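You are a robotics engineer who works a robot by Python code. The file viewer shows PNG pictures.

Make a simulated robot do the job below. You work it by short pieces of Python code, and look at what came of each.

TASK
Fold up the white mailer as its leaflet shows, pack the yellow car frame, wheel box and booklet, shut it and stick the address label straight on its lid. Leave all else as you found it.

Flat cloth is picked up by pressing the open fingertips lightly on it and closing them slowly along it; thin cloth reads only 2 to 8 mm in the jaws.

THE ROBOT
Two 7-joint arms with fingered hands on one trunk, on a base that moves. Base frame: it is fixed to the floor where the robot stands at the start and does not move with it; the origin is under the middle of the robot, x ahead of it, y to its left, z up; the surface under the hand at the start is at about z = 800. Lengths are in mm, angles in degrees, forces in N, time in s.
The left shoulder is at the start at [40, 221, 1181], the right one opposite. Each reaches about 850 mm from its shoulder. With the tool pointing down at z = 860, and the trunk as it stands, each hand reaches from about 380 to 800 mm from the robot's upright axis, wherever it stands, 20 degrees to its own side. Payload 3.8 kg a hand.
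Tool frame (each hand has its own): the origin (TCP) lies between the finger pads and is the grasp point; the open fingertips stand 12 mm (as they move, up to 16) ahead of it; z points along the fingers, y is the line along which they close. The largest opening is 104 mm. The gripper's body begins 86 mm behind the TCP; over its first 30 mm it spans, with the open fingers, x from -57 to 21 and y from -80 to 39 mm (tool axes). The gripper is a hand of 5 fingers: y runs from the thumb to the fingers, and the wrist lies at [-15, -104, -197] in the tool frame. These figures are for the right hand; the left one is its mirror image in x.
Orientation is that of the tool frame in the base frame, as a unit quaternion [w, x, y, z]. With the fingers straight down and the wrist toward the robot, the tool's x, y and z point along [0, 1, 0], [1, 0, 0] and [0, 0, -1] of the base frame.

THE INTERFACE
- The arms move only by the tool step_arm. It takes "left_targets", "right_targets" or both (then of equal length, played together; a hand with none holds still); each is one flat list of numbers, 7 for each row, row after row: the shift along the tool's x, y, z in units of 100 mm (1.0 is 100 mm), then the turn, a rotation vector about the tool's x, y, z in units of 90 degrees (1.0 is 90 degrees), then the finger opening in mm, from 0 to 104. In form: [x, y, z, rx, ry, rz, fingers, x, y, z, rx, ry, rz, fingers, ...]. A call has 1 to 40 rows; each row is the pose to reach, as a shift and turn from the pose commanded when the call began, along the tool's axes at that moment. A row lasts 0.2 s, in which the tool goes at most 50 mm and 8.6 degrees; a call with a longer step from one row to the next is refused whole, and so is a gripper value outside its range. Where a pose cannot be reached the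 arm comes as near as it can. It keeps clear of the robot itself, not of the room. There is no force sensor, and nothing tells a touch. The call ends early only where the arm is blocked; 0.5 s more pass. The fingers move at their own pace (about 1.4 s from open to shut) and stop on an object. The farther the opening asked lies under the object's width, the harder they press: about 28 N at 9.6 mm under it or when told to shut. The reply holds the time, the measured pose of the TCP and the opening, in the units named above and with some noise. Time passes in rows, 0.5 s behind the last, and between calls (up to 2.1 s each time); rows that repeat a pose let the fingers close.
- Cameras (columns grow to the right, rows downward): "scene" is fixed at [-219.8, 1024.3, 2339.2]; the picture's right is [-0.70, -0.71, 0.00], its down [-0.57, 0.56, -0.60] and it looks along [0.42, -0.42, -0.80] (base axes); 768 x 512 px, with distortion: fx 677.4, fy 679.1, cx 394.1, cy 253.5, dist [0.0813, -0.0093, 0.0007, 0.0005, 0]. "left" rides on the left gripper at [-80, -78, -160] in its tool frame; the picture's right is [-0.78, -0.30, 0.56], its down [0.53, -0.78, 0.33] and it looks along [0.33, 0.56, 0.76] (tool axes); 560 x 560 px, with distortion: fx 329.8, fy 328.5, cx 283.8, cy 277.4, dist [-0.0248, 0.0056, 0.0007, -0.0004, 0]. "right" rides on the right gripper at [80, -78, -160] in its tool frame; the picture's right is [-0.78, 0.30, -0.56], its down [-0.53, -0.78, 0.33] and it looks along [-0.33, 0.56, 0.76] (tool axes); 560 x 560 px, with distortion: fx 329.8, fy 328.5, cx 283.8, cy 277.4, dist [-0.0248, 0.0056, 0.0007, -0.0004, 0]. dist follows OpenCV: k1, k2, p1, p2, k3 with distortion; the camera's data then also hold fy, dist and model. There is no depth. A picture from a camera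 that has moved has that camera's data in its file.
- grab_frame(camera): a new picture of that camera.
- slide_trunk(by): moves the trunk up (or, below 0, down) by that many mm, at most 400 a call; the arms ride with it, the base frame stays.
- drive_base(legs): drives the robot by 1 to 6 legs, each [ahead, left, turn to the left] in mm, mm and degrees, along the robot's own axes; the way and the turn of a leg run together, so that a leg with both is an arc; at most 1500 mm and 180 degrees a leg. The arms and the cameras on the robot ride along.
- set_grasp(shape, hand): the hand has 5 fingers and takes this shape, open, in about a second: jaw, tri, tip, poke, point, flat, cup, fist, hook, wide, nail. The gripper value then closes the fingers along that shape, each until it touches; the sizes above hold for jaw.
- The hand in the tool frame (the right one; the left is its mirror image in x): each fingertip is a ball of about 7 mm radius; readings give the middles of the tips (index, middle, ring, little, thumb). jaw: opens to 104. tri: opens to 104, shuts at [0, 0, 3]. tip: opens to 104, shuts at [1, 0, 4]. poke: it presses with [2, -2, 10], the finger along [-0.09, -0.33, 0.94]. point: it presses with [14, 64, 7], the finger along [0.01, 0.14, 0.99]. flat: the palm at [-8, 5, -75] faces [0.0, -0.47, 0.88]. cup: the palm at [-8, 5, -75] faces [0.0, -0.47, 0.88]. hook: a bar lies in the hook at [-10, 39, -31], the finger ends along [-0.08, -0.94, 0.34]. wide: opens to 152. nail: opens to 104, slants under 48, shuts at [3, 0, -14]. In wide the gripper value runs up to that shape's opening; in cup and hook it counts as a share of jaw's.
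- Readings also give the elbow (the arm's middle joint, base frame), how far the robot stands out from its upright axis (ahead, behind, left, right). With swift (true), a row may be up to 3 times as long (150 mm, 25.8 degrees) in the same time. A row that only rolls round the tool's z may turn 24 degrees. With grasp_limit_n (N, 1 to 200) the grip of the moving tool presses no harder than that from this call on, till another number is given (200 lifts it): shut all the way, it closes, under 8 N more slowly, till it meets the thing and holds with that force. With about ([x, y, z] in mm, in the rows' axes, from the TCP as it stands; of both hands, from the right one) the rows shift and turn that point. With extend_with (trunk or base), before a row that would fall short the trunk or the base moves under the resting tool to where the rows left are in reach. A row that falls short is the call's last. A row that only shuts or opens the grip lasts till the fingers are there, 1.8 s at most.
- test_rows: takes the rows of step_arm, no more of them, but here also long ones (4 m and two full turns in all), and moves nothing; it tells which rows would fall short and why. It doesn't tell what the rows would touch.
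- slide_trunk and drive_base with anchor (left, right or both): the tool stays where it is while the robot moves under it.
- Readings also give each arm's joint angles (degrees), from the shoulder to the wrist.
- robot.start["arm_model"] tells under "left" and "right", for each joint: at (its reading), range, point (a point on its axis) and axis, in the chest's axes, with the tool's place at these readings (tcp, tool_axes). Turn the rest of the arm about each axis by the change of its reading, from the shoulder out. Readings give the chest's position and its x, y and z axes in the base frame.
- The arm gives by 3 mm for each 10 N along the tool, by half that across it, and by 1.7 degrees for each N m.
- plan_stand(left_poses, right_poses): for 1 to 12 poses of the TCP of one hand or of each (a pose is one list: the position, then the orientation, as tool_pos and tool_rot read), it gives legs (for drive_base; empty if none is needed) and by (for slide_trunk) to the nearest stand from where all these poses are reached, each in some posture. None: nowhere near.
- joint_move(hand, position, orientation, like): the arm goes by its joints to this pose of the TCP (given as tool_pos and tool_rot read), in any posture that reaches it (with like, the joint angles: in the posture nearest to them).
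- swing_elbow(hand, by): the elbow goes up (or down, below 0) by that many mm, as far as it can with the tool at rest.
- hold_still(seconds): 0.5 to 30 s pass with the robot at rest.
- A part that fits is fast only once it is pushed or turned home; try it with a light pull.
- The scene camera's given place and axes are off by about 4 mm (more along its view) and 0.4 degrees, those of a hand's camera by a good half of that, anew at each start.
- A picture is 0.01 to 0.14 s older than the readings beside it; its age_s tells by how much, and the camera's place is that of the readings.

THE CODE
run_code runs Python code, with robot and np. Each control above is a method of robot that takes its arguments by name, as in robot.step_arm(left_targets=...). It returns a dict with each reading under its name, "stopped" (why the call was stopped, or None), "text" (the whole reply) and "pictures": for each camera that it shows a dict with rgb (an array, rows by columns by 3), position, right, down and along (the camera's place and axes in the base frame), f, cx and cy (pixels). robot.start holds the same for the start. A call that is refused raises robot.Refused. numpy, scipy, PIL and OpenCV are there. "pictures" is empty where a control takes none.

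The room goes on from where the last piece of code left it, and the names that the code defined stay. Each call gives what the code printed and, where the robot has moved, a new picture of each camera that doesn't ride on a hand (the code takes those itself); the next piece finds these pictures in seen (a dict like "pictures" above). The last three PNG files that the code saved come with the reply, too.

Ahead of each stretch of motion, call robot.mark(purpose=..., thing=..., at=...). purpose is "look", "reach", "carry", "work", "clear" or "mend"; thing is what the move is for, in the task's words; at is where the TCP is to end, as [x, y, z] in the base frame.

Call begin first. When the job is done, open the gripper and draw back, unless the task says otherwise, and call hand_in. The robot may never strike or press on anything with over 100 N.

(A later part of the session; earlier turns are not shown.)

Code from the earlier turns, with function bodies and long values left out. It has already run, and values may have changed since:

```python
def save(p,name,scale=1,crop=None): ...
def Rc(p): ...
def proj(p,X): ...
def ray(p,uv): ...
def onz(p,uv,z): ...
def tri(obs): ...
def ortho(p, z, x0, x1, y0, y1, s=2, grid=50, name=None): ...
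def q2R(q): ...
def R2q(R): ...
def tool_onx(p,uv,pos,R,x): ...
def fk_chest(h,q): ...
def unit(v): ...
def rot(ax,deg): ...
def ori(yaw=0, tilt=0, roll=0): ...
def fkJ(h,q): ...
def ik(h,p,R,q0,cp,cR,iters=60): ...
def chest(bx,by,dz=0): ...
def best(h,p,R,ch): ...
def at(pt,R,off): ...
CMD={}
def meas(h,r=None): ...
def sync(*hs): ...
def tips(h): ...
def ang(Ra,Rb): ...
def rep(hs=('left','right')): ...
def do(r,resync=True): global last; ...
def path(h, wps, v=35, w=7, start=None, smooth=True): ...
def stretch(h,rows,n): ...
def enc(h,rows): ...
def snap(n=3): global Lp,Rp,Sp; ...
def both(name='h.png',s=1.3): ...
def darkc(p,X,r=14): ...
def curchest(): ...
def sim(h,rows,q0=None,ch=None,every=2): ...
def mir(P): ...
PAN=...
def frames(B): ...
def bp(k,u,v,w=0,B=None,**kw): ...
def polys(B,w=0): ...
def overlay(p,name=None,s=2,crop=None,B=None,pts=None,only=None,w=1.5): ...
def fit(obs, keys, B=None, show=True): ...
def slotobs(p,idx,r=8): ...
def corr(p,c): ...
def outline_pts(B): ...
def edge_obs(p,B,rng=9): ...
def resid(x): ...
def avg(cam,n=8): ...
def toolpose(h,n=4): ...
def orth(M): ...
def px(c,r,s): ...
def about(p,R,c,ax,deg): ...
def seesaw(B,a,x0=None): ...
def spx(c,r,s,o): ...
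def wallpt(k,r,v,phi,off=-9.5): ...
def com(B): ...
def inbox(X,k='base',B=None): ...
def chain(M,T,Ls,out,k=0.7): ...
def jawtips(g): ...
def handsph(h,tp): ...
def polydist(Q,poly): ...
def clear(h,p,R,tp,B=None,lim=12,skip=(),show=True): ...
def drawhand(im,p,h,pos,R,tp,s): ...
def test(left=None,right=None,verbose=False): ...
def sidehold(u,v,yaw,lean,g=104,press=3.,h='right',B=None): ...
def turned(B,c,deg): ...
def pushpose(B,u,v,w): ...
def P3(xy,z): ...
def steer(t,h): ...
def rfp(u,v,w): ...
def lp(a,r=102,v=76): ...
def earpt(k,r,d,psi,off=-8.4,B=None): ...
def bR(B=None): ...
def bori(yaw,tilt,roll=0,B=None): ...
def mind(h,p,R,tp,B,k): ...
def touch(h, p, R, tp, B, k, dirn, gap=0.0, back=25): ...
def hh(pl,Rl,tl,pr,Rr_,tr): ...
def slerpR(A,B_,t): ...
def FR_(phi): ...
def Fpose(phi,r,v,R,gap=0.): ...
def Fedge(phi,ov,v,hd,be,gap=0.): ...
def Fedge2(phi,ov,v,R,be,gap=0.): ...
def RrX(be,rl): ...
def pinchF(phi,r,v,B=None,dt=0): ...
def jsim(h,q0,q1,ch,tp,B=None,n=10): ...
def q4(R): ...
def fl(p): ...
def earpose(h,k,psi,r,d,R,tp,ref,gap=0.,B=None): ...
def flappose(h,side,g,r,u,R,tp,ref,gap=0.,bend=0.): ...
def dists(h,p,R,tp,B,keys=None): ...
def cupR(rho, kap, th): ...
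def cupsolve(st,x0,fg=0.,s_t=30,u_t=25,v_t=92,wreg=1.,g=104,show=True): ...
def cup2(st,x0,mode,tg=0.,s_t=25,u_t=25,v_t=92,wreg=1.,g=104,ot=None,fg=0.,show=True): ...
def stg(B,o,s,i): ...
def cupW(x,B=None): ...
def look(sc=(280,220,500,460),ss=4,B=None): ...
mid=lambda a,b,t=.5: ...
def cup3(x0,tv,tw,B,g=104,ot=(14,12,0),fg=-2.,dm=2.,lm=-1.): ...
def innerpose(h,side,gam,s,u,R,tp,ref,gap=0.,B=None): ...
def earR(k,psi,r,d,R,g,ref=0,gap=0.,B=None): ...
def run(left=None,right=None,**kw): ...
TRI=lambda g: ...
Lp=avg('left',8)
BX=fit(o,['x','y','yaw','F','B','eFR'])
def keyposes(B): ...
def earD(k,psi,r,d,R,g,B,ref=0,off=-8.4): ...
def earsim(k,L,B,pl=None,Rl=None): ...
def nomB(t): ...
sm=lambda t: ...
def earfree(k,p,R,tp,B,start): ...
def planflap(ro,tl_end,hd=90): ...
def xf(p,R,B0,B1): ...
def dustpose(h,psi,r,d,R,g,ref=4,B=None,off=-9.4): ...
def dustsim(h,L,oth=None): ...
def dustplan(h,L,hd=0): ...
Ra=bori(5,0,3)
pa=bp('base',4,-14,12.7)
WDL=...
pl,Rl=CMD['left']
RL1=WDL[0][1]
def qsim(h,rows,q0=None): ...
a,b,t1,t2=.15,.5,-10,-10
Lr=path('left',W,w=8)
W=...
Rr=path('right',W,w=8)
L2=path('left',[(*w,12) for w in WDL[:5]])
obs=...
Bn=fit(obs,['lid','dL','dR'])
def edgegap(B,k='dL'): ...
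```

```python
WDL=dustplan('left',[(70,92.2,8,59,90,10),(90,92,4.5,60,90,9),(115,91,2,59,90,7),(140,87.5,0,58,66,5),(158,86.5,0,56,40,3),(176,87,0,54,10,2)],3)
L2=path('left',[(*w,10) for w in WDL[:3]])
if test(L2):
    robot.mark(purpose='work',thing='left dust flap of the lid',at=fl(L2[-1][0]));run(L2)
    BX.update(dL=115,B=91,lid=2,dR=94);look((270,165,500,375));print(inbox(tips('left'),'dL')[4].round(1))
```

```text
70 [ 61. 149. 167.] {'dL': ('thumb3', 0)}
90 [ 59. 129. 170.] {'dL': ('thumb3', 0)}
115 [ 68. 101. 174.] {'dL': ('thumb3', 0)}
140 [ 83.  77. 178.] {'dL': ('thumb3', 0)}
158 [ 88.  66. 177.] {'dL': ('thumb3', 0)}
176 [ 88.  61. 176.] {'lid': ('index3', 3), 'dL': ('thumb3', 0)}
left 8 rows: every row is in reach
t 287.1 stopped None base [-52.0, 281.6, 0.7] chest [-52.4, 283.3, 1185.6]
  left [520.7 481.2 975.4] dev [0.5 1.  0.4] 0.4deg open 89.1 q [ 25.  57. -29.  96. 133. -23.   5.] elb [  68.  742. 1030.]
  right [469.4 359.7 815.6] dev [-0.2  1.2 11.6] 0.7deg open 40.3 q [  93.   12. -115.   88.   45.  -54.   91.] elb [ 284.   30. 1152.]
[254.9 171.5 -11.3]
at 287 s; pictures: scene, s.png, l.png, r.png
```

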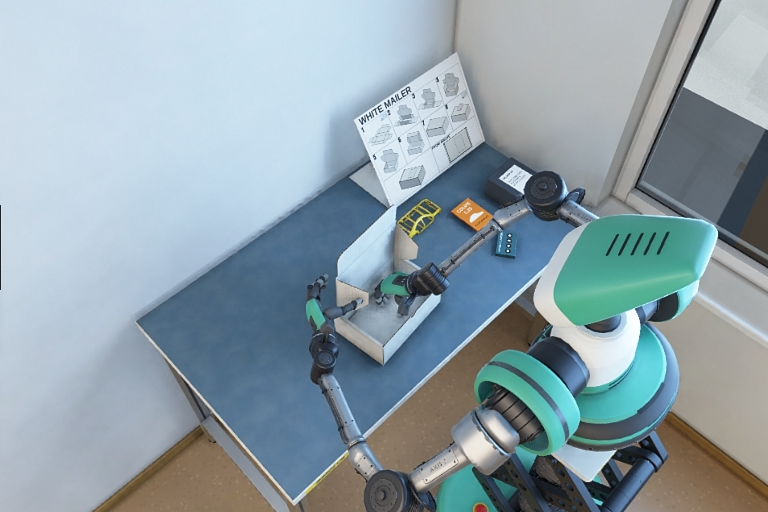

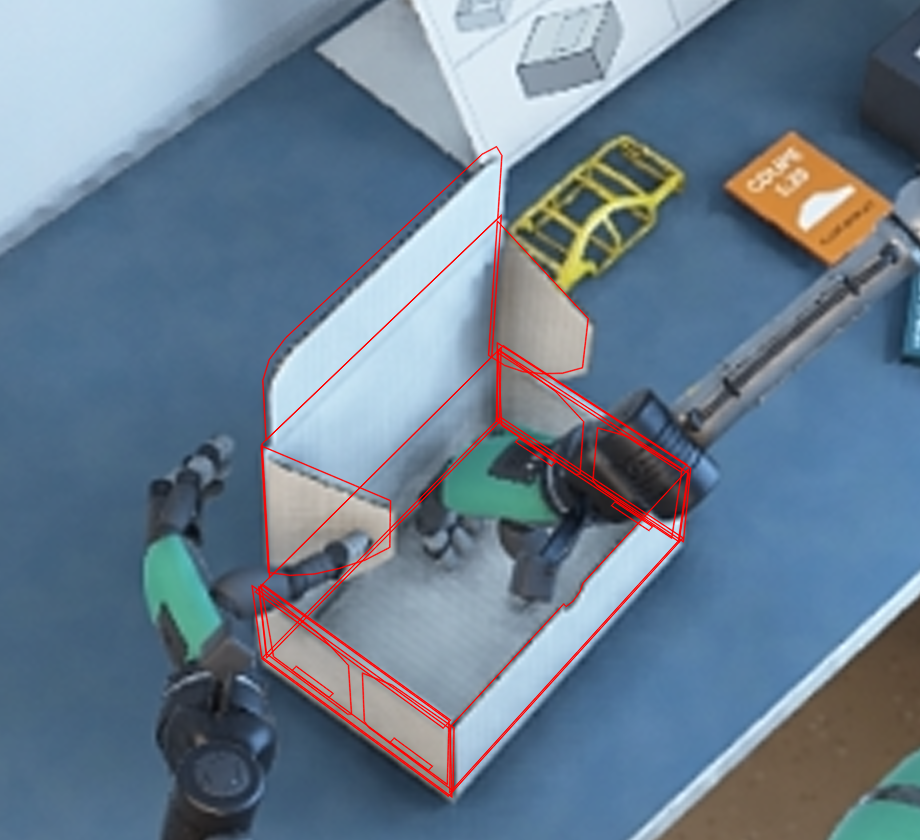

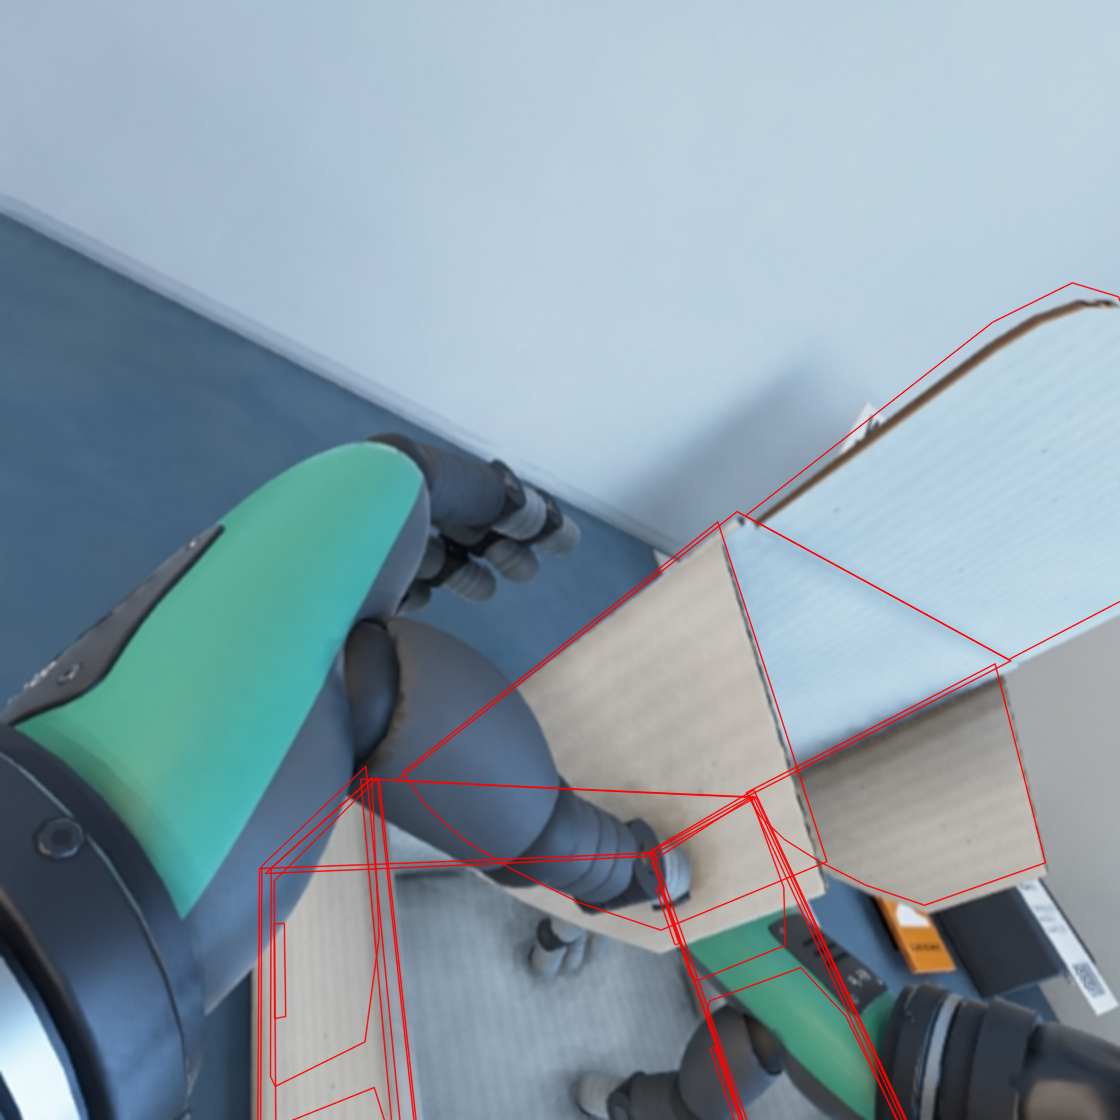

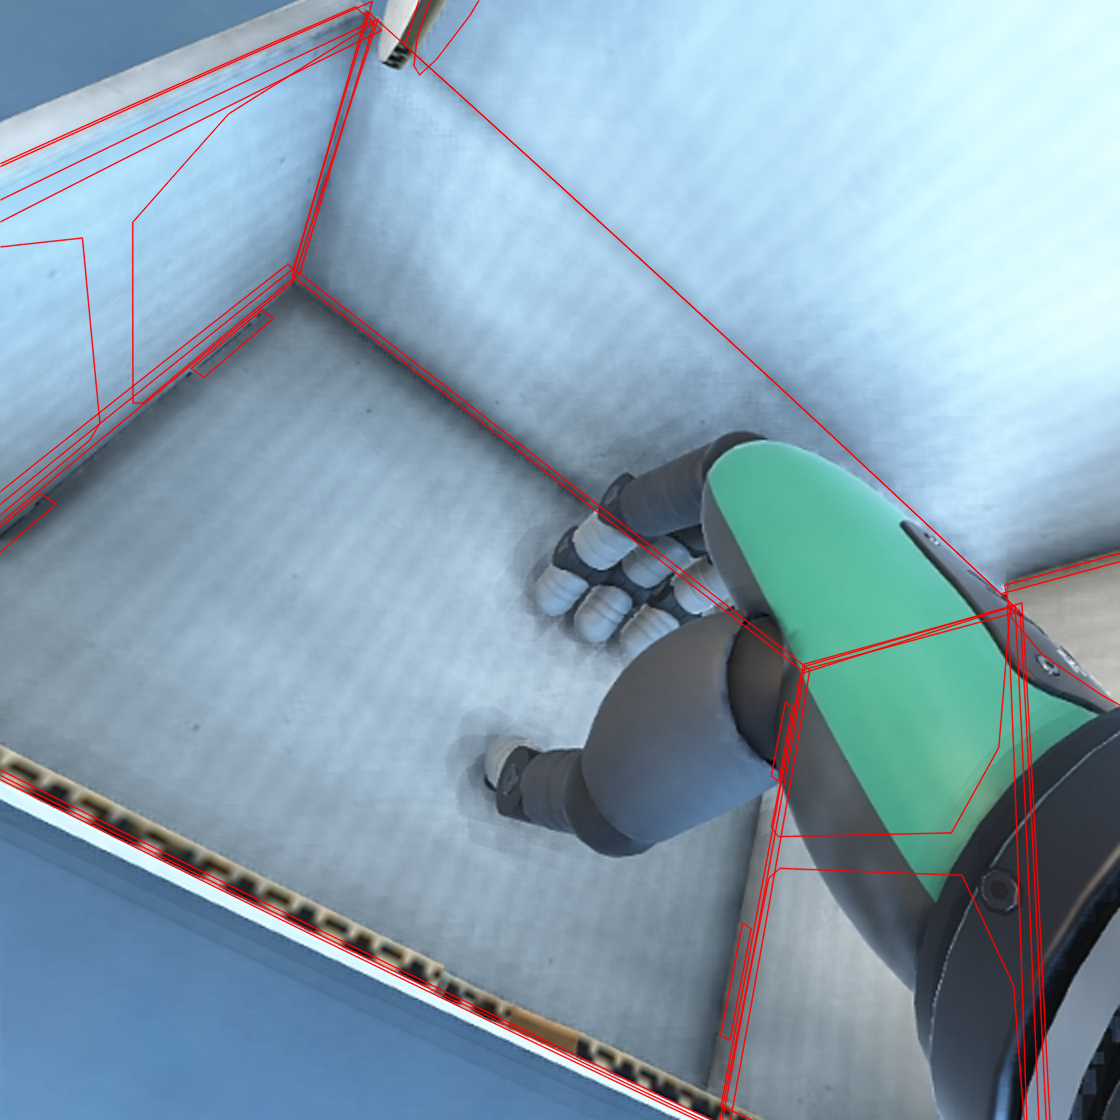

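```python
L2=path('left',[(*w,9) for w in WDL[3:]])
gs=np.linspace(90,6,len(L2)+1)[1:];L2=[(p,R,g) for (p,R,_),g in zip(L2,gs)]
p,R,_=L2[-1];L2+=[(p+bR()@[k*1.5,0,0],R,0) for k in (1,2,3,4)]
if test(L2):
    robot.mark(purpose='work',thing='left dust flap of the lid',at=fl(L2[-1][0]));run(L2,grasp_limit_n=200)
    BX.update(dL=176,B=87,lid=-2);print(inbox(tips('left'),'lid').round(1))
```

```text
left 10 rows: every row is in reach
t 289.6 stopped None base [-52.0, 281.6, 0.7] chest [-51.4, 282.3, 1186.0]
  left [548.5 443.2 978.4] dev [-1.9  0.4  1. ] 0.5deg open 14.6 q [ 38.  50. -38.  87. 129. -28.   8.] elb [ 110.  719. 1023.]
  right [469.1 360.1 815.1] dev [-0.5  1.6 11.1] 0.3deg open 39.8 q [  93.   12. -115.   88.   45.  -53.   91.] elb [ 284.   30. 1152.]
[[262.4  56.8  -1.8]
 [246.6  60.5  -2.1]
 [230.1  67.5  -3.6]
 [217.5  81.   -6.8]
 [252.6  58.6  37.8]]
at 290 s; pictures: scene
```

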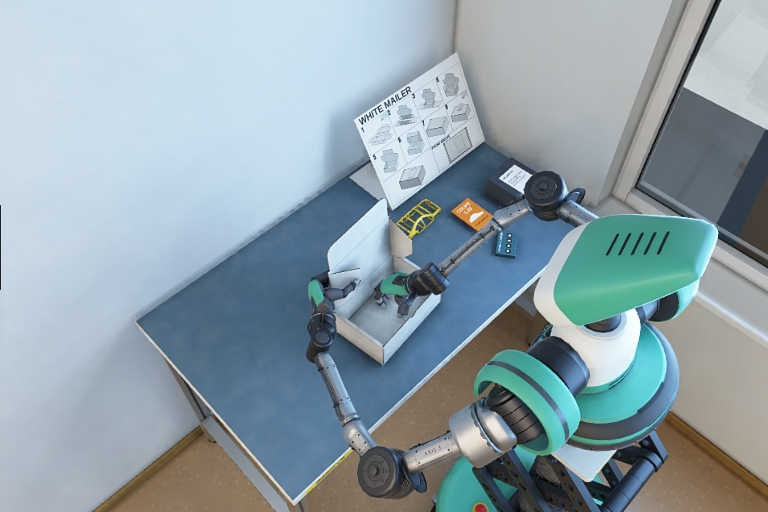

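```python
p,R=CMD['left']
run([(p+bR()@[k*.5,0,0],R,0) for k in (1,2,3,4,5)]);print(inbox(tips('left'),'lid').round(1))
```

```text
t 291.4 stopped None base [-52.0, 281.6, 0.7] chest [-51.4, 282.4, 1186.0]
  left [551.  443.5 978.1] dev [-1.9  0.4  0.7] 0.4deg open 2.2 q [ 38.  50. -38.  86. 129. -28.   8.] elb [ 114.  717. 1024.]
  right [469.6 360.2 815.2] dev [ 0.   1.7 11.2] 0.4deg open 40.6 q [  93.   12. -115.   88.   45.  -53.   90.] elb [ 284.   30. 1152.]
[[261.9  57.9   2.1]
 [245.1  61.5   0.6]
 [230.2  67.3  -4.7]
 [217.9  82.6  -7.9]
 [254.5  59.2  21.5]]
at 291 s; pictures: scene
```

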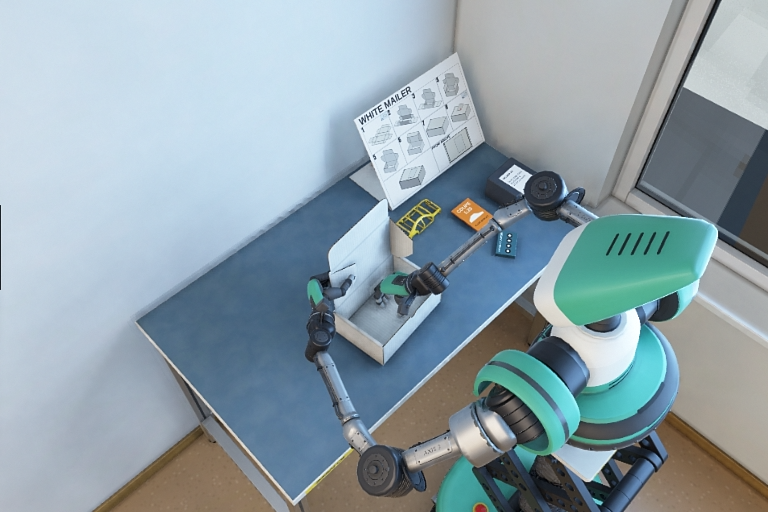

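```python
BX.update(B=88,lid=3.5,dL=177)
print(inbox(tips('left'),'lid').round(1))
def tuckpose(h,th,s,v,R,g,B,ref=1,off=-8.4):
    B={**B,'tuck':th};t=jawtips(g);tl=np.array(t,float)*([-1,1,1] if h=='left' else 1)
    return at(bp('tuck',322.5+s,v,off,B=B),R,tl[ref]),R,t,B
pl,Rl=CMD['left'];pl2=pl+bR()@[12,0,-14]
WT=[]
for th,Bb,lid,s,tl in [(0,86,1,64,36),(10,85.5,7,64,36),(25,85.5,9,64,35),(45,85.5,8,64,33),(65,85.5,6,63,30),(85,85.5,4,62,27),(100,86,2,61,25),(110,86,1,60,24)]:
    R=bori(10,tl,8);p,R,t,B=tuckpose('right',th,s,-5,R,104,{**BX,'B':Bb,'lid':lid});WT.append((p,R,104))
    print(th,inbox(p).round(),clear('right',p,R,t,B,lim=15,show=False),hh(pl2,Rl,jawtips(4),p,R,t))
prm,Rrm=meas('right');R0=WT[0][1]
W=[(prm+[0,0,12],Rrm,40,12),(bp('base',-22,-14,110),bori(6,6,4),40,36),(bp('base',-25,-10,230),bori(8,22,6),104,42),(WT[0][0]+bR()@[-40,0,42],R0,104,40),(WT[0][0]+bR()@[12,0,34],R0,104,28),(WT[0][0]+bR()@[12,0,0],R0,104,18)]
Rr=path('right',W,w=8);B1={**BX,'B':86,'lid':0}
print([(inbox(p).round(),c) for (p,R,g) in Rr for c in [clear('right',p,R,jawtips(g),B1,lim=14,show=False)] if c])
test(None,Rr+WT);sim('right',Rr+WT,every=3);
```

```text
[[261.4  57.9 -10.2]
 [244.6  61.5  -9.7]
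 [229.2  67.3 -13.3]
 [216.6  82.6 -15.1]
 [256.3  59.2  10. ]]
0 [ 53.   1. 276.] {'tuck': ('middle2', -9)} (114, 'thumb2', 'thumb3')
10 [ 22.   1. 277.] {'tuck': ('index3', -8)} (135, 'thumb2', 'thumb3')
25 [ -3.   1. 273.] {'tuck': ('index2', -4)} (139, 'thumb2', 'index3')
45 [-19.   1. 264.] {'tuck': ('index3', 0)} (135, 'thumb2', 'index3')
65 [-27.   0. 251.] {'tuck': ('middle3', 0)} (124, 'thumb2', 'index3')
85 [-30.  -1. 236.] {'tuck': ('middle3', 0)} (111, 'thumb2', 'index3')
100 [-28.  -1. 223.] {'tuck': ('middle3', 0)} (99, 'thumb2', 'index3')
110 [-23.  -1. 215.] {'tuck': ('middle3', 0)} (91, 'thumb2', 'index3')
[(array([  4., -13.,  14.]), {'base': ('middle3', 1), 'table': ('middle3', 4)}), (array([  4., -12.,  26.]), {'base': ('middle3', 13)}), (array([ 64.,   1., 311.]), {'tuck': ('middle3', 13)}), (array([ 65.,   1., 294.]), {'tuck': ('index3', 2)}), (array([ 65.,   1., 276.]), {'tuck': ('index2', -8)})]
right 22 rows: every row is in reach
   0 p [470. 359. 815.] e0 m37 [  86.   14. -106.   88.   41.  -58.   84.] elb [ 274.   19. 1123.] wr [ 372.  313. 1011.]
   3 p [449. 357. 893.] e0 m42 [ 82.  21. -93. 102.  36. -70.  80.] elb [ 265.  -15. 1113.] wr [ 338.  304. 1079.]
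   6 p [ 441.  359. 1009.] e0 m27 [ 87.  26. -86. 117.  29. -78.  84.] elb [ 264.  -38. 1143.] wr [ 290.  290. 1159.]
   9 p [ 476.  374. 1117.] e0 m28 [ 92.  25. -81. 116.  20. -75.  85.] elb [ 267.  -35. 1168.] wr [ 292.  290. 1214.]
   12 p [ 529.  381. 1095.] e0 m39 [ 88.  23. -80. 105.  16. -67.  81.] elb [ 270.  -21. 1146.] wr [ 344.  296. 1190.]
   15 p [ 485.  376. 1079.] e0 m30 [ 82.  25. -79. 114.  12. -73.  83.] elb [ 262.  -32. 1123.] wr [ 301.  292. 1174.]
   18 p [ 437.  369. 1053.] e0 m22 [ 80.  26. -79. 122.  16. -80.  83.] elb [ 257.  -39. 1113.] wr [ 265.  285. 1168.]
   21 p [ 441.  368. 1016.] e0 m26 [ 79.  26. -81. 118.  20. -77.  81.] elb [ 255.  -40. 1107.] wr [ 282.  286. 1150.]
at 291 s; pictures: scene
```

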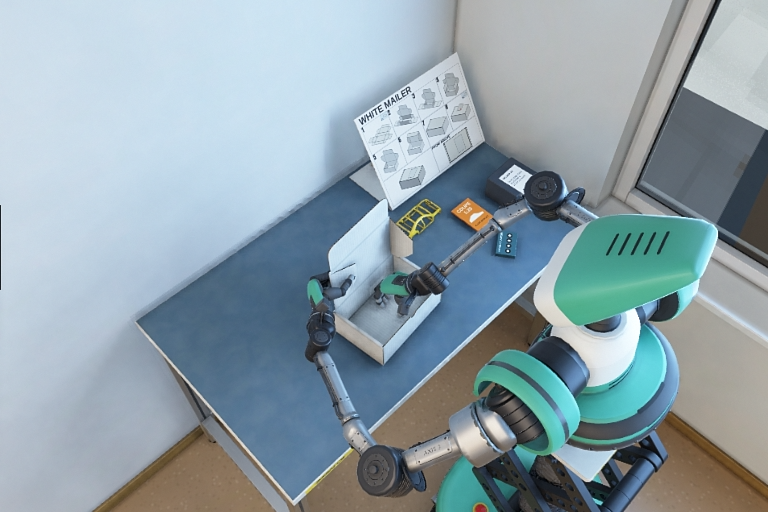

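```python
WT=[]
for th,Bb,lid,s,tl in [(0,86,1,65,14),(10,85.5,7,65,14),(25,85.5,9,65,16),(45,85.5,8,64,18),(65,85.5,6,63,20),(85,85.5,4,62,20),(100,86,2,61,20),(110,86,1,60,20)]:
    R=bori(5,tl,6);p,R,t,B=tuckpose('right',th,s,-5,R,66,{**BX,'B':Bb,'lid':lid});WT.append((p,R,66))
    print(th,inbox(p).round(),clear('right',p,R,t,B,lim=15,show=False),hh(pl2,Rl,jawtips(4),p,R,t))
R0=WT[0][1]
W=[(prm+[0,0,12],Rrm,40,12),(bp('base',-16,-14,110),bori(5,4,4),40,36),(bp('base',-8,-10,240),bori(5,12,6),66,44),(WT[0][0]+bR()@[-42,0,40],R0,66,40),(WT[0][0]+bR()@[14,0,34],R0,66,28),(WT[0][0]+bR()@[14,0,0],R0,66,18)]
Rr=path('right',W,w=8)
print([(inbox(p).round(),c) for (p,R,g) in Rr for c in [clear('right',p,R,jawtips(g),B1,lim=14,show=False)] if c])
test(None,Rr+WT);print(qsim('right',Rr+WT))
```

```text
0 [ 65.   3. 303.] {'tuck': ('index3', -2)} (135, 'index3', 'index3')
10 [ 33.   3. 303.] {'tuck': ('index3', -1)} (140, 'thumb2', 'index3')
25 [  9.   3. 297.] {'tuck': ('index3', 0)} (139, 'thumb2', 'index3')
45 [ -6.   3. 284.] {'tuck': ('middle3', 0)} (133, 'thumb2', 'index3')
65 [-12.   3. 267.] {'tuck': ('middle3', 0)} (123, 'thumb2', 'index3')
85 [-13.   3. 248.] {'tuck': ('middle3', 0)} (109, 'thumb2', 'index3')
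100 [-11.   3. 234.] {'tuck': ('middle3', 0)} (98, 'thumb2', 'index3')
110 [ -6.   3. 224.] {'tuck': ('middle3', 0)} (89, 'thumb2', 'index3')
[(array([  4., -13.,  15.]), {'base': ('middle3', 1), 'table': ('middle3', 4)}), (array([ 79.,   3., 320.]), {'tuck': ('index3', 8)}), (array([ 79.,   3., 303.]), {'tuck': ('index3', 9)})]
right 22 rows: every row is in reach
('emax 0 mmin 31 dq 8', array([ 95.,  22., -91., 111.,  33., -77.,  90.]))
at 291 s; pictures: scene
```

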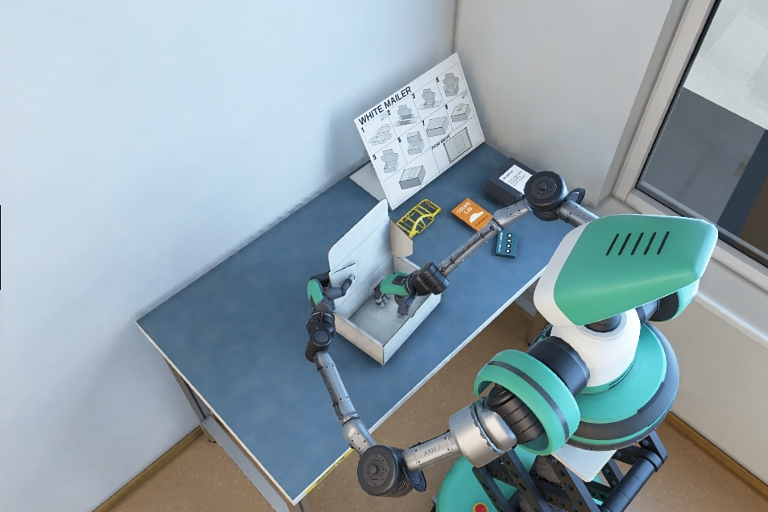

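```python
pr,Rr0=CMD['right']
Ra_=path('right',W[:-1],w=8)
Rr=[(pr,Rr0,40)]*2+Ra_
Lr=path('left',[(pl2,Rl,0,6)])
if test(Lr,Rr):
    robot.mark(purpose='reach',thing='tuck flap of the lid',at=fl(Rr[-1][0]));run(Lr,Rr,pad=True)
    BX.update(B=86,lid=0);look((270,145,500,375))
```

```text
left 4 rows: every row is in reach
right 15 rows: every row is in reach
t 295.7 stopped None base [-52.0, 281.6, 0.7] chest [-51.7, 282.4, 1187.4]
  left [566.  447.2 974.1] dev [ 1.2  2.7 10.7] 0.8deg open 0.0 q [ 40.  47. -39.  82. 131. -30.   4.] elb [ 123.  708. 1020.]
  right [ 540.2  383.  1137.4] dev [-1.5 -0.8 -0.5] 0.5deg open 64.3 q [116.  14. -95.  84.  65. -64.  72.] elb [ 265.   24. 1279.]
at 296 s; pictures: scene, s.png, l.png, r.png
```

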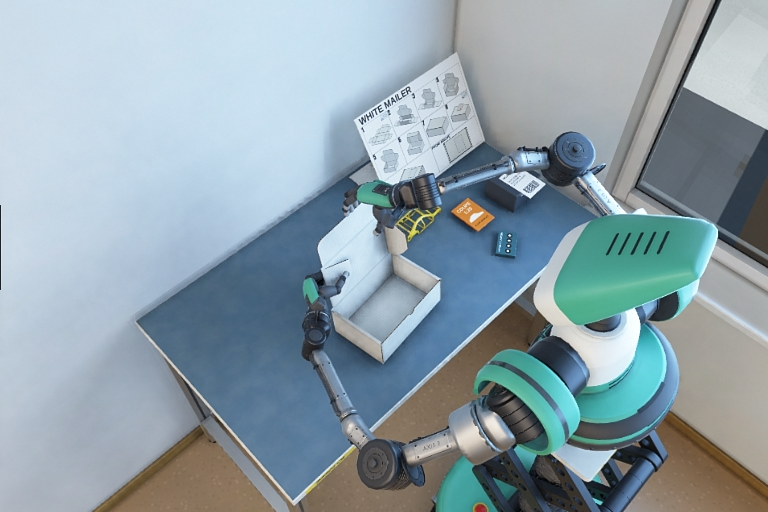

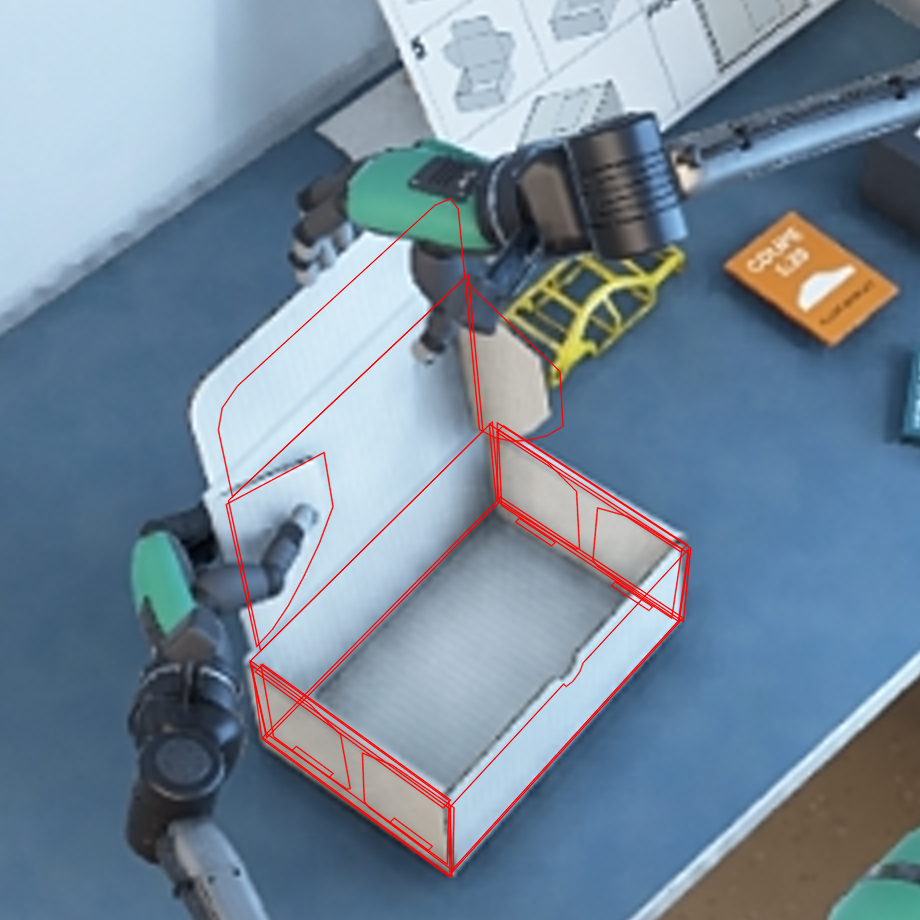

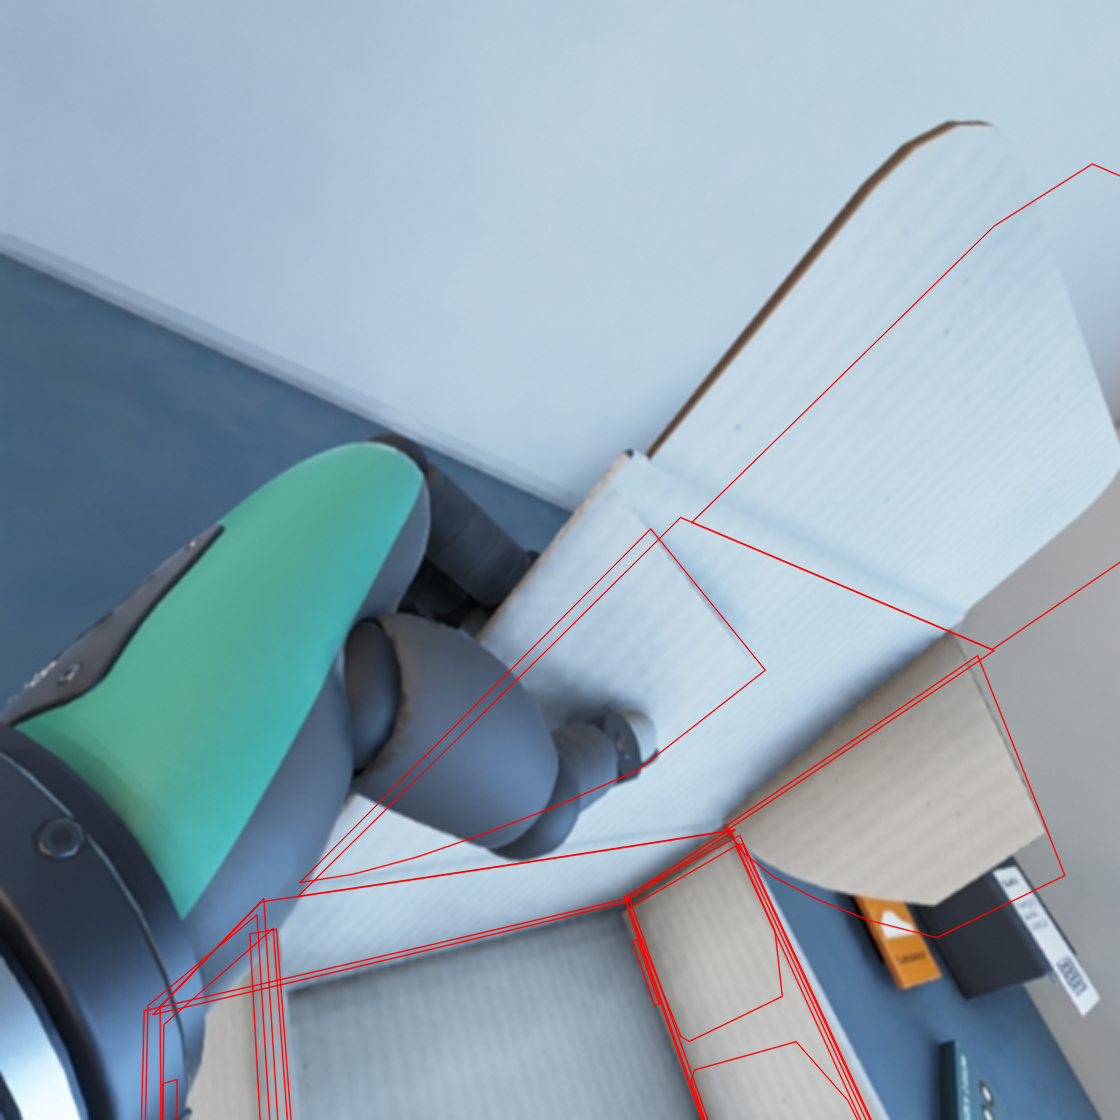

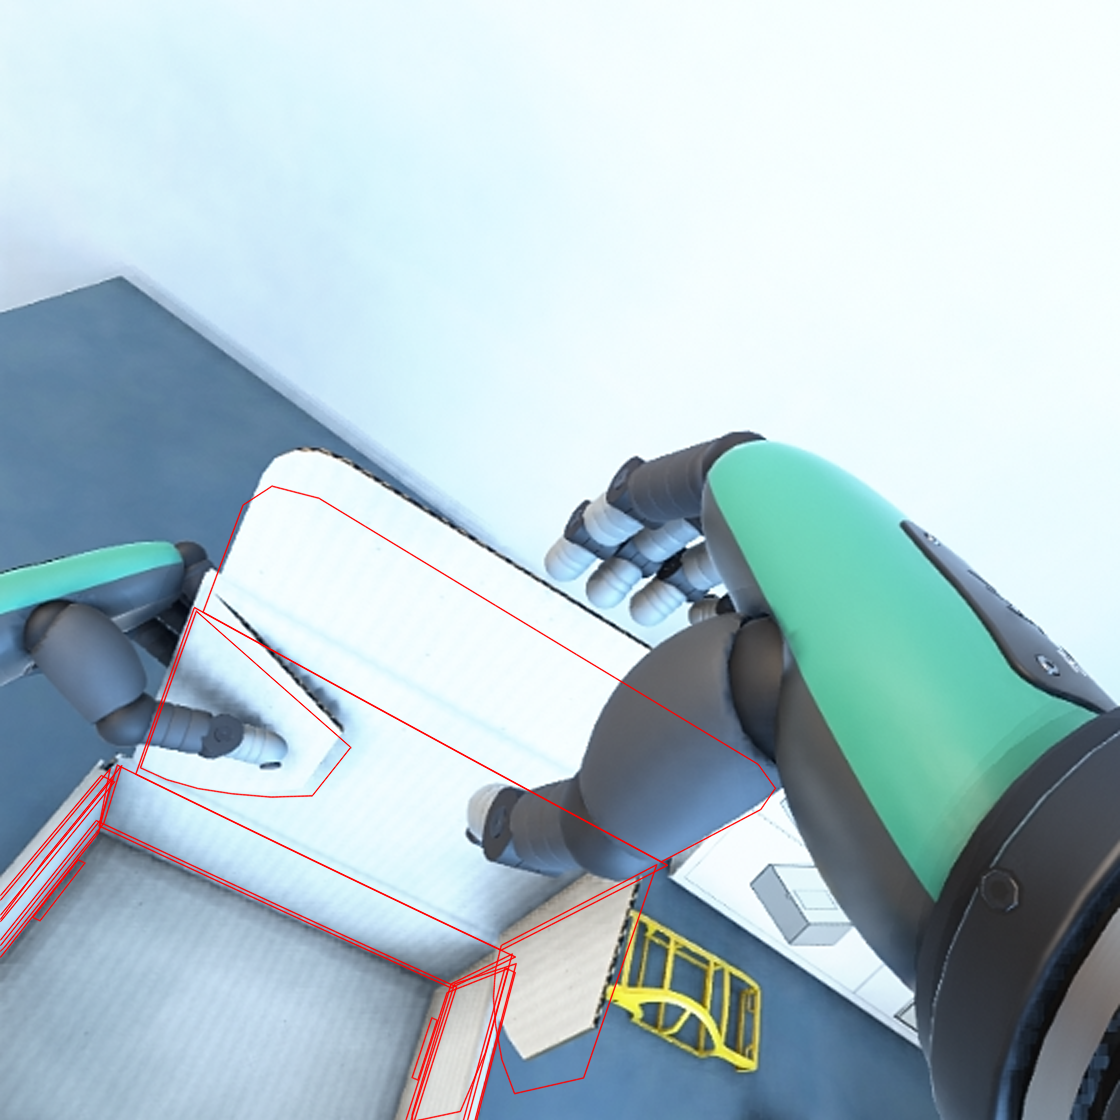

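```python
o=(270,145)
obs=[(Lp,'lid',(322.5,111.5),px(629,452,2)),(Lp,'lid',(322.5,-111.5),px(966,612,2)),(Lp,'dR',(289.5,-190.5),px(1046,832,2)),(Lp,'dR',(235.5,-190.5),px(925,905,2)),(Lp,'tuck',(404.5,88),px(985,123,2)),(Lp,'iR',(74,-305),px(620,910,2)),
(Rp,'lid',(322.5,111.5),px(212,570,2)),(Rp,'dR',(289.5,-190.5),px(597,1027,2)),(Rp,'dR',(235.5,-190.5),px(525,1058,2)),(Rp,'tuck',(404.5,88),px(322,450,2)),(Rp,'iR',(74,-305),px(434,985,2)),
(Sp,'base',(-81,125.5,-1),spx(449,872,4,o)),(Sp,'base',(81,125.5,-1),spx(262,741,4,o)),(Sp,'oL',(-81,212.5),spx(443,801,4,o)),(Sp,'oR',(-81,-212.5),spx(686,538,4,o)),(Sp,'base',(-81,-125.5,-1),spx(680,617,4,o)),(Sp,'lid',(322.5,111.5),spx(205,493,4,o))]
Bn=fit(obs,['x','y','z','yaw','pitch','B','lid','tuck','dR'])
print([bp('base',u,v,B=Bn).round(1) for u in(-79.5,79.5) for v in (-124.5,124.5)])
print(inbox(bp('tuck',404.5,0,B=Bn)),inbox(bp('lid',322.5,0,B=Bn)),inbox(tips('right')).round(),inbox(tips('left'),'lid',Bn).round())
```

```text
{'x': 462.7, 'y': 375.6, 'z': 805.5, 'yaw': 7.2, 'pitch': 3.3, 'B': 85.1, 'lid': 0.5, 'tuck': -3.8, 'dR': 92.5} res [-4.3  2.4 -4.7  1.6 -1.4 -0.9  0.7 -0.7  3.1 -3.8 -0.1 -0.5 -2.8  2.8 -1.3  1.9 -0.3  1.3  9.5  0.5  2.4  1.3 -0.   1.6 -1.3  1.6 -0.5  0.6 -0.9 -0.4  0.6
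 -0.6 -0.5  0.3]
[array([399.6, 242.1, 810.1]), array([368.4, 489.2, 810.1]), array([557.1, 262. , 800.8]), array([525.9, 509. , 800.8])]
[128.4   5.3 320.6] [112.    5.1 240.2] [[116.  11. 342.]
 [117.  -6. 341.]
 [119. -21. 343.]
 [119. -39. 353.]
 [ 37.   1. 323.]] [[261.  54.  -6.]
 [244.  58.  -6.]
 [229.  64. -11.]
 [217.  79. -15.]
 [257.  56.  14.]]
at 296 s; pictures: none, as the robot has not moved
```

```python
BX.update(x=Bn['x'],y=Bn['y'],yaw=Bn['yaw'],B=86,lid=0,dR=93)
pl,Rl=CMD['left'];pl3=pl+bR()@[-14,0,0]
WT=[]
for th,Bb,lid,s,tl in [(0,86,1,65,14),(10,85.5,7,65,14),(25,85.5,9,65,16),(45,85.5,8,64,18),(65,85.5,6,63,20),(85,85.5,4,62,20),(100,86,2,61,20),(110,86,1,60,20)]:
    R=bori(5,tl,6);p,R,t,B=tuckpose('right',th,s,-5,R,66,{**BX,'B':Bb,'lid':lid});WT.append((p,R,66))
Rr=path('right',[(WT[0][0]+bR()@[22,0,28],WT[0][1],66,4),(WT[0][0]+bR()@[18,0,1],WT[0][1],66,14)]+[(*w,14) for w in WT[:4]])
Lr=path('left',[(pl3,Rl,0,5)])
if test(Lr,Rr):
    robot.mark(purpose='work',thing='tuck flap of the lid',at=fl(Rr[-1][0]));run(Lr,Rr,pad=True)
    BX.update(B=85.5,lid=8,tuck=45);look((270,145,500,375))
```

```text
left 3 rows: every row is in reach
right 12 rows: every row is in reach
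t 298.5 stopped None base [-52.0, 281.6, 0.7] chest [-51.7, 282.3, 1187.0]
  left [549.2 444.1 968.6] dev [-1.7  1.4  5.2] 1.3deg open 0.3 q [ 37.  49. -38.  86. 131. -28.   4.] elb [ 111.  717. 1017.]
  right [ 457.2  377.8 1087.6] dev [ 0.8 -0.3  2.4] 0.7deg open 67.0 q [ 117.   20. -100.  110.   51.  -69.   94.] elb [ 259.   -8. 1282.]
at 298 s; pictures: scene, s.png, l.png, r.png
```

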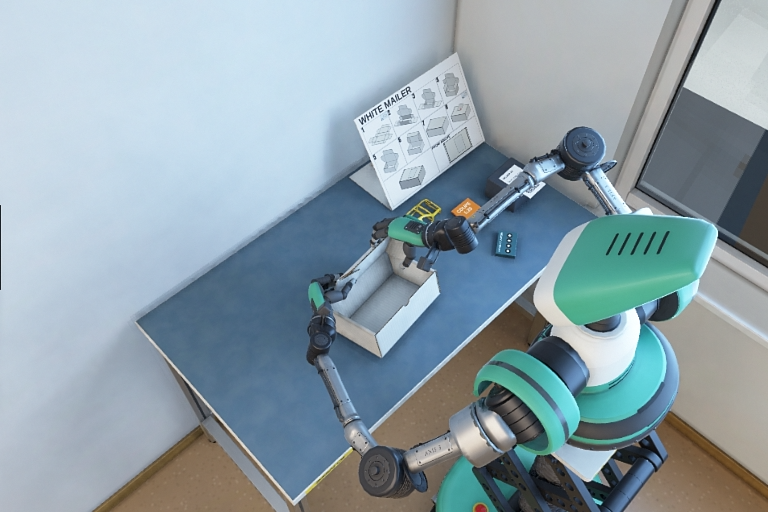

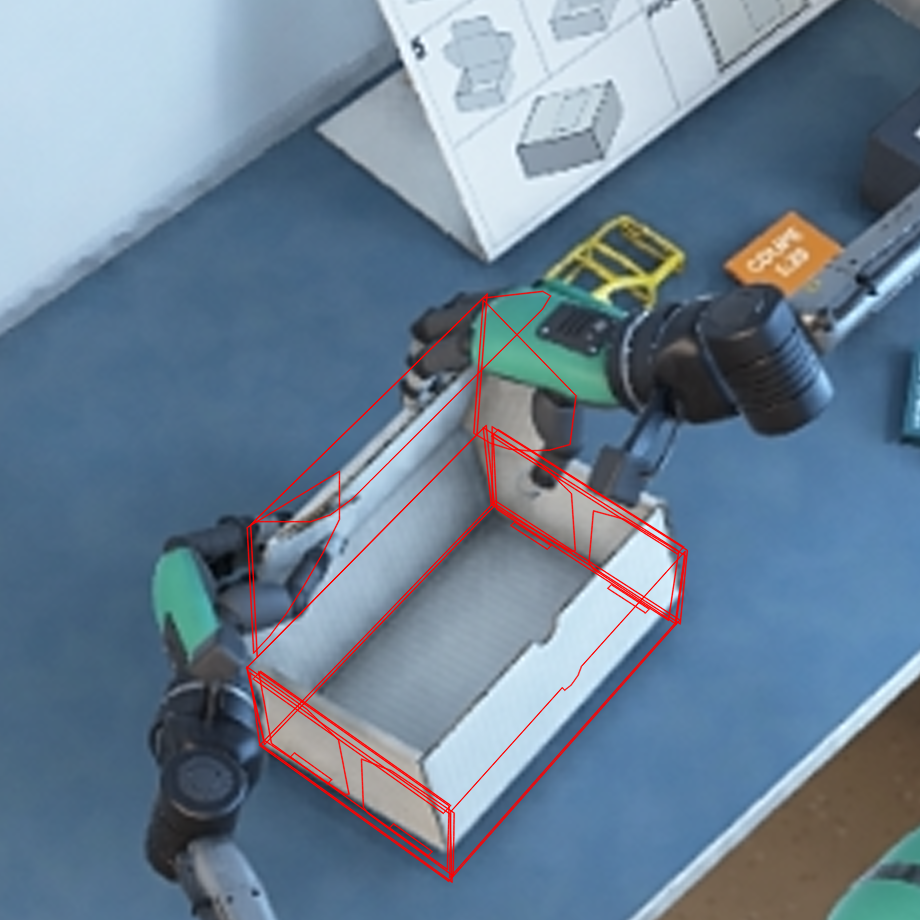

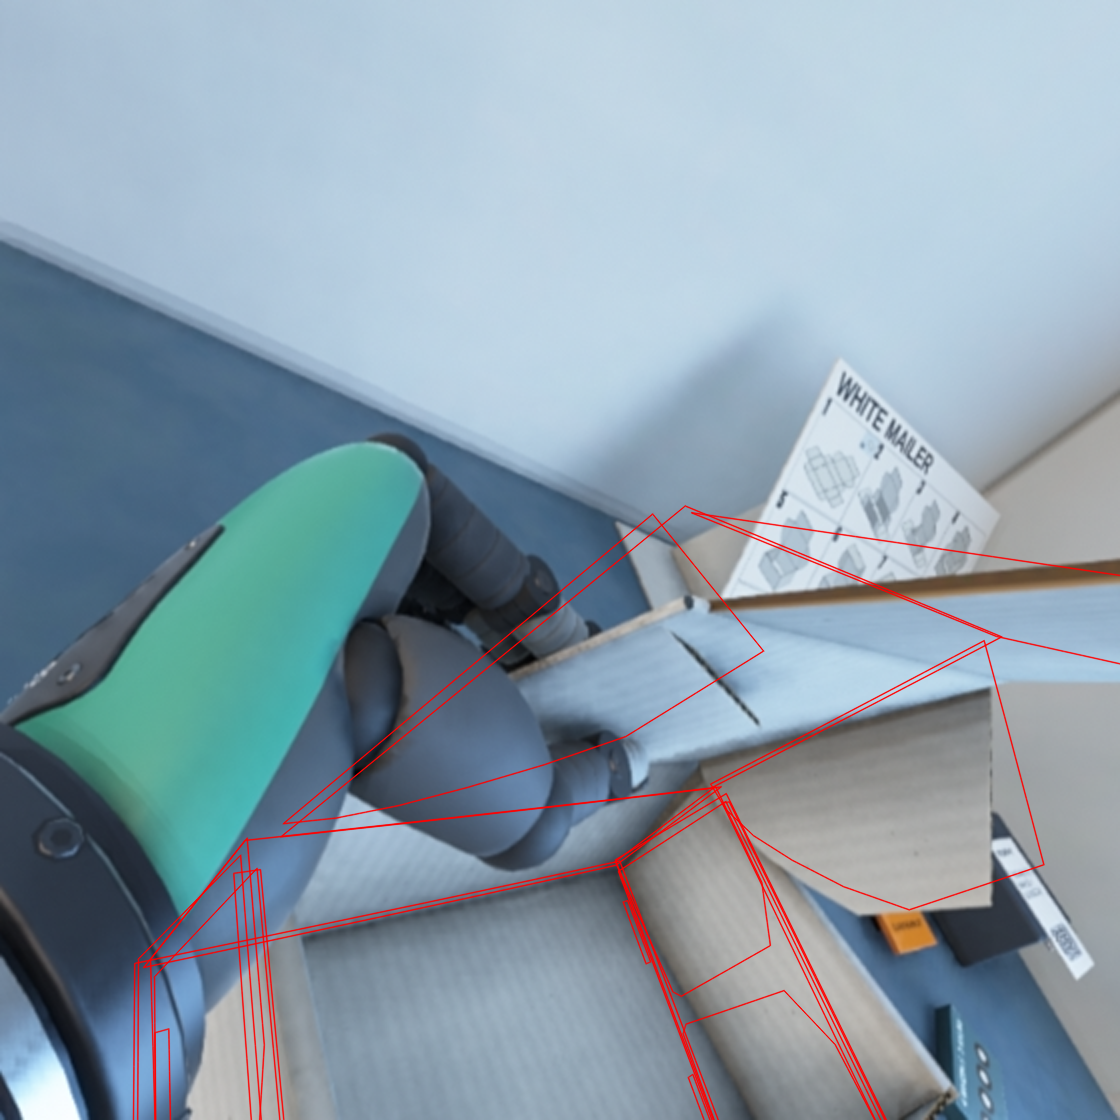

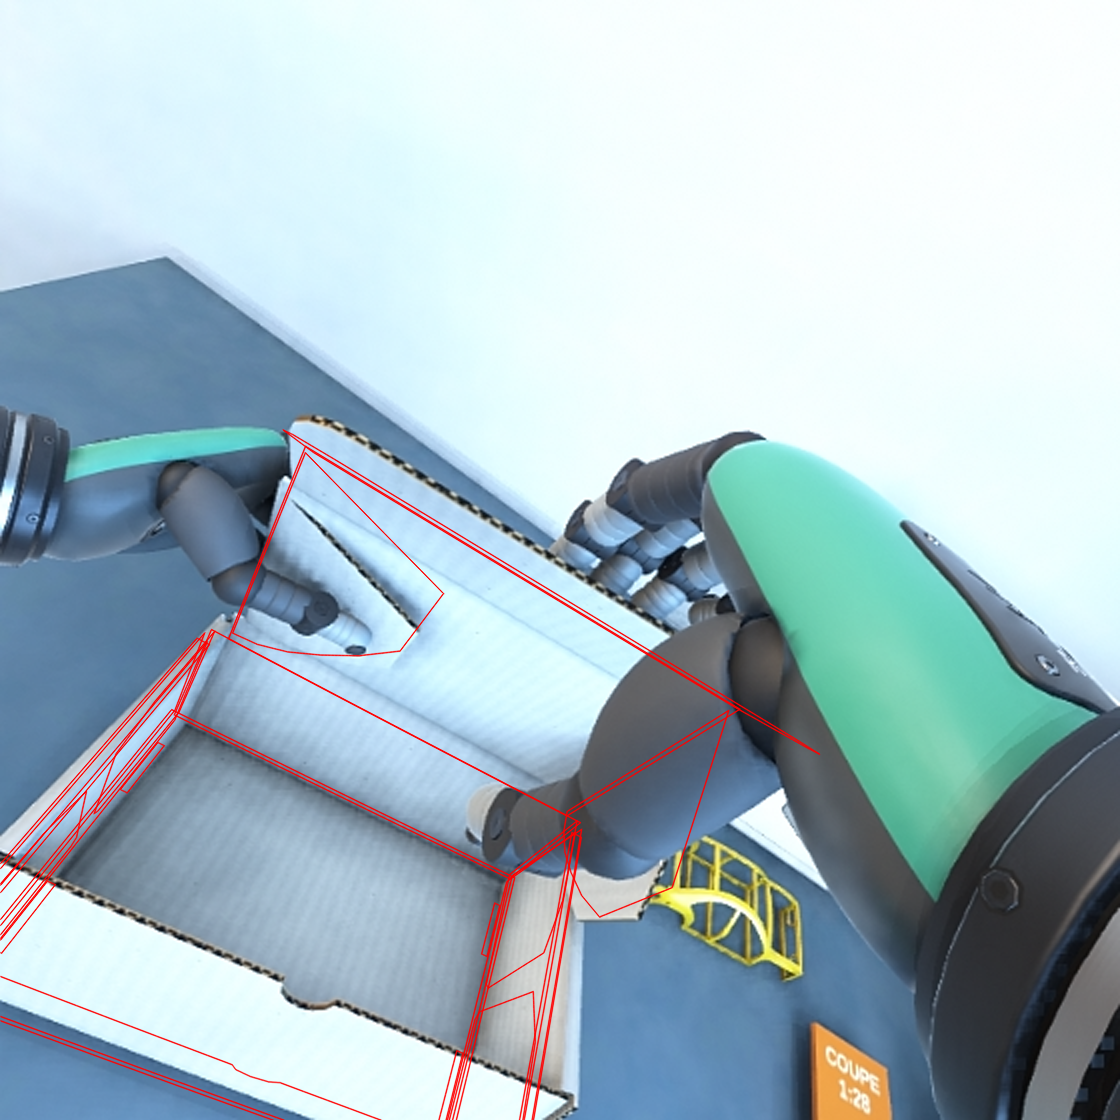

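```python
obs=[(Lp,'lid',(322.5,111.5),px(690,601,2)),(Lp,'lid',(322.5,-111.5),px(993,679,2)),(Lp,'dR',(289.5,-190.5),px(991,906,2)),(Lp,'dR',(235.5,-190.5),px(860,914,2)),(Lp,'iR',(74,-305),px(616,870,2)),(Lp,'oR',(-81,-212.5),px(950,1092,2)),
(Rp,'lid',(322.5,111.5),px(283,479,2)),(Rp,'dR',(289.5,-190.5),px(640,918,2)),(Rp,'tuck',(404.5,88),px(335,426,2)),(Rp,'iR',(74,-305),px(507,879,2)),(Rp,'F',(-167.5,10),px(283,980,2)),(Rp,'F',(-167.5,-10),px(333,1000,2)),(Rp,'oR',(-81,-212.5),px(575,1100,2)),
(Sp,'base',(-81,125.5,-1),spx(445,852,4,o)),(Sp,'base',(81,125.5,-1),spx(260,742,4,o)),(Sp,'oL',(-81,212.5),spx(420,763,4,o)),(Sp,'oR',(-81,-212.5),spx(662,503,4,o)),(Sp,'base',(-81,-125.5,-1),spx(675,596,4,o))]
Bn=fit(obs,['x','y','z','yaw','pitch','F','B','lid','tuck','dR'],{**BX,'tuck':20,'pitch':10})
print([bp('base',u,v,B=Bn).round(1) for u in(-79.5,79.5) for v in (-124.5,124.5)])
print(inbox(bp('tuck',404.5,0,B=Bn)),inbox(bp('lid',322.5,0,B=Bn)),inbox(bp('lid',167.5,0,B=Bn)),inbox(tips('right'),'tuck',Bn).round(),inbox(tips('left'),'lid',Bn).round(),inbox(tips('left')).round())
overlay(Sp,'s.png',4,(270,145,500,375),Bn);overlay(Rp,'r.png',2,None,Bn);
```

```text
{'x': 464.3, 'y': 376.7, 'z': 818.5, 'yaw': 7.4, 'pitch': 12.4, 'F': 89.9, 'B': 86.7, 'lid': 31.1, 'tuck': 16.9, 'dR': 92.5} res [-3.   1.   6.  -1.7  1.9 -1.4 -1.2 -0.3 -0.1 -0.6  1.  -0.5 -2.3 -1.4 -0.4  0.   4.6  3.3 -1.4 -0.7  0.1  0.  -1.1 -0.3 -0.6  0.  -0.2  1.3 -0.9  1.7 -0.5
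  1.6 -0.1 -0.2  1.1 -1.2]
[array([403.4, 243.2, 835.5]), array([371.3, 490.1, 835.5]), array([557.4, 263.2, 801.5]), array([525.3, 510.1, 801.5])]
[ 17.6   0.9 303.5] [ 61.6   1.1 234.3] [103.1   1.3  84.9] [[389.  11. -10.]
 [387.  -6. -11.]
 [389. -23. -12.]
 [398. -40. -15.]
 [410.   1.  70.]] [[255.  54.  -9.]
 [240.  57.  -9.]
 [224.  62.  -9.]
 [210.  76.  -8.]
 [254.  56.  12.]] [[ 88.  56. 172.]
 [ 92.  58. 157.]
 [ 96.  63. 141.]
 [ 99.  78. 128.]
 [ 68.  57. 166.]]
at 298 s; pictures: s.png, r.png
```

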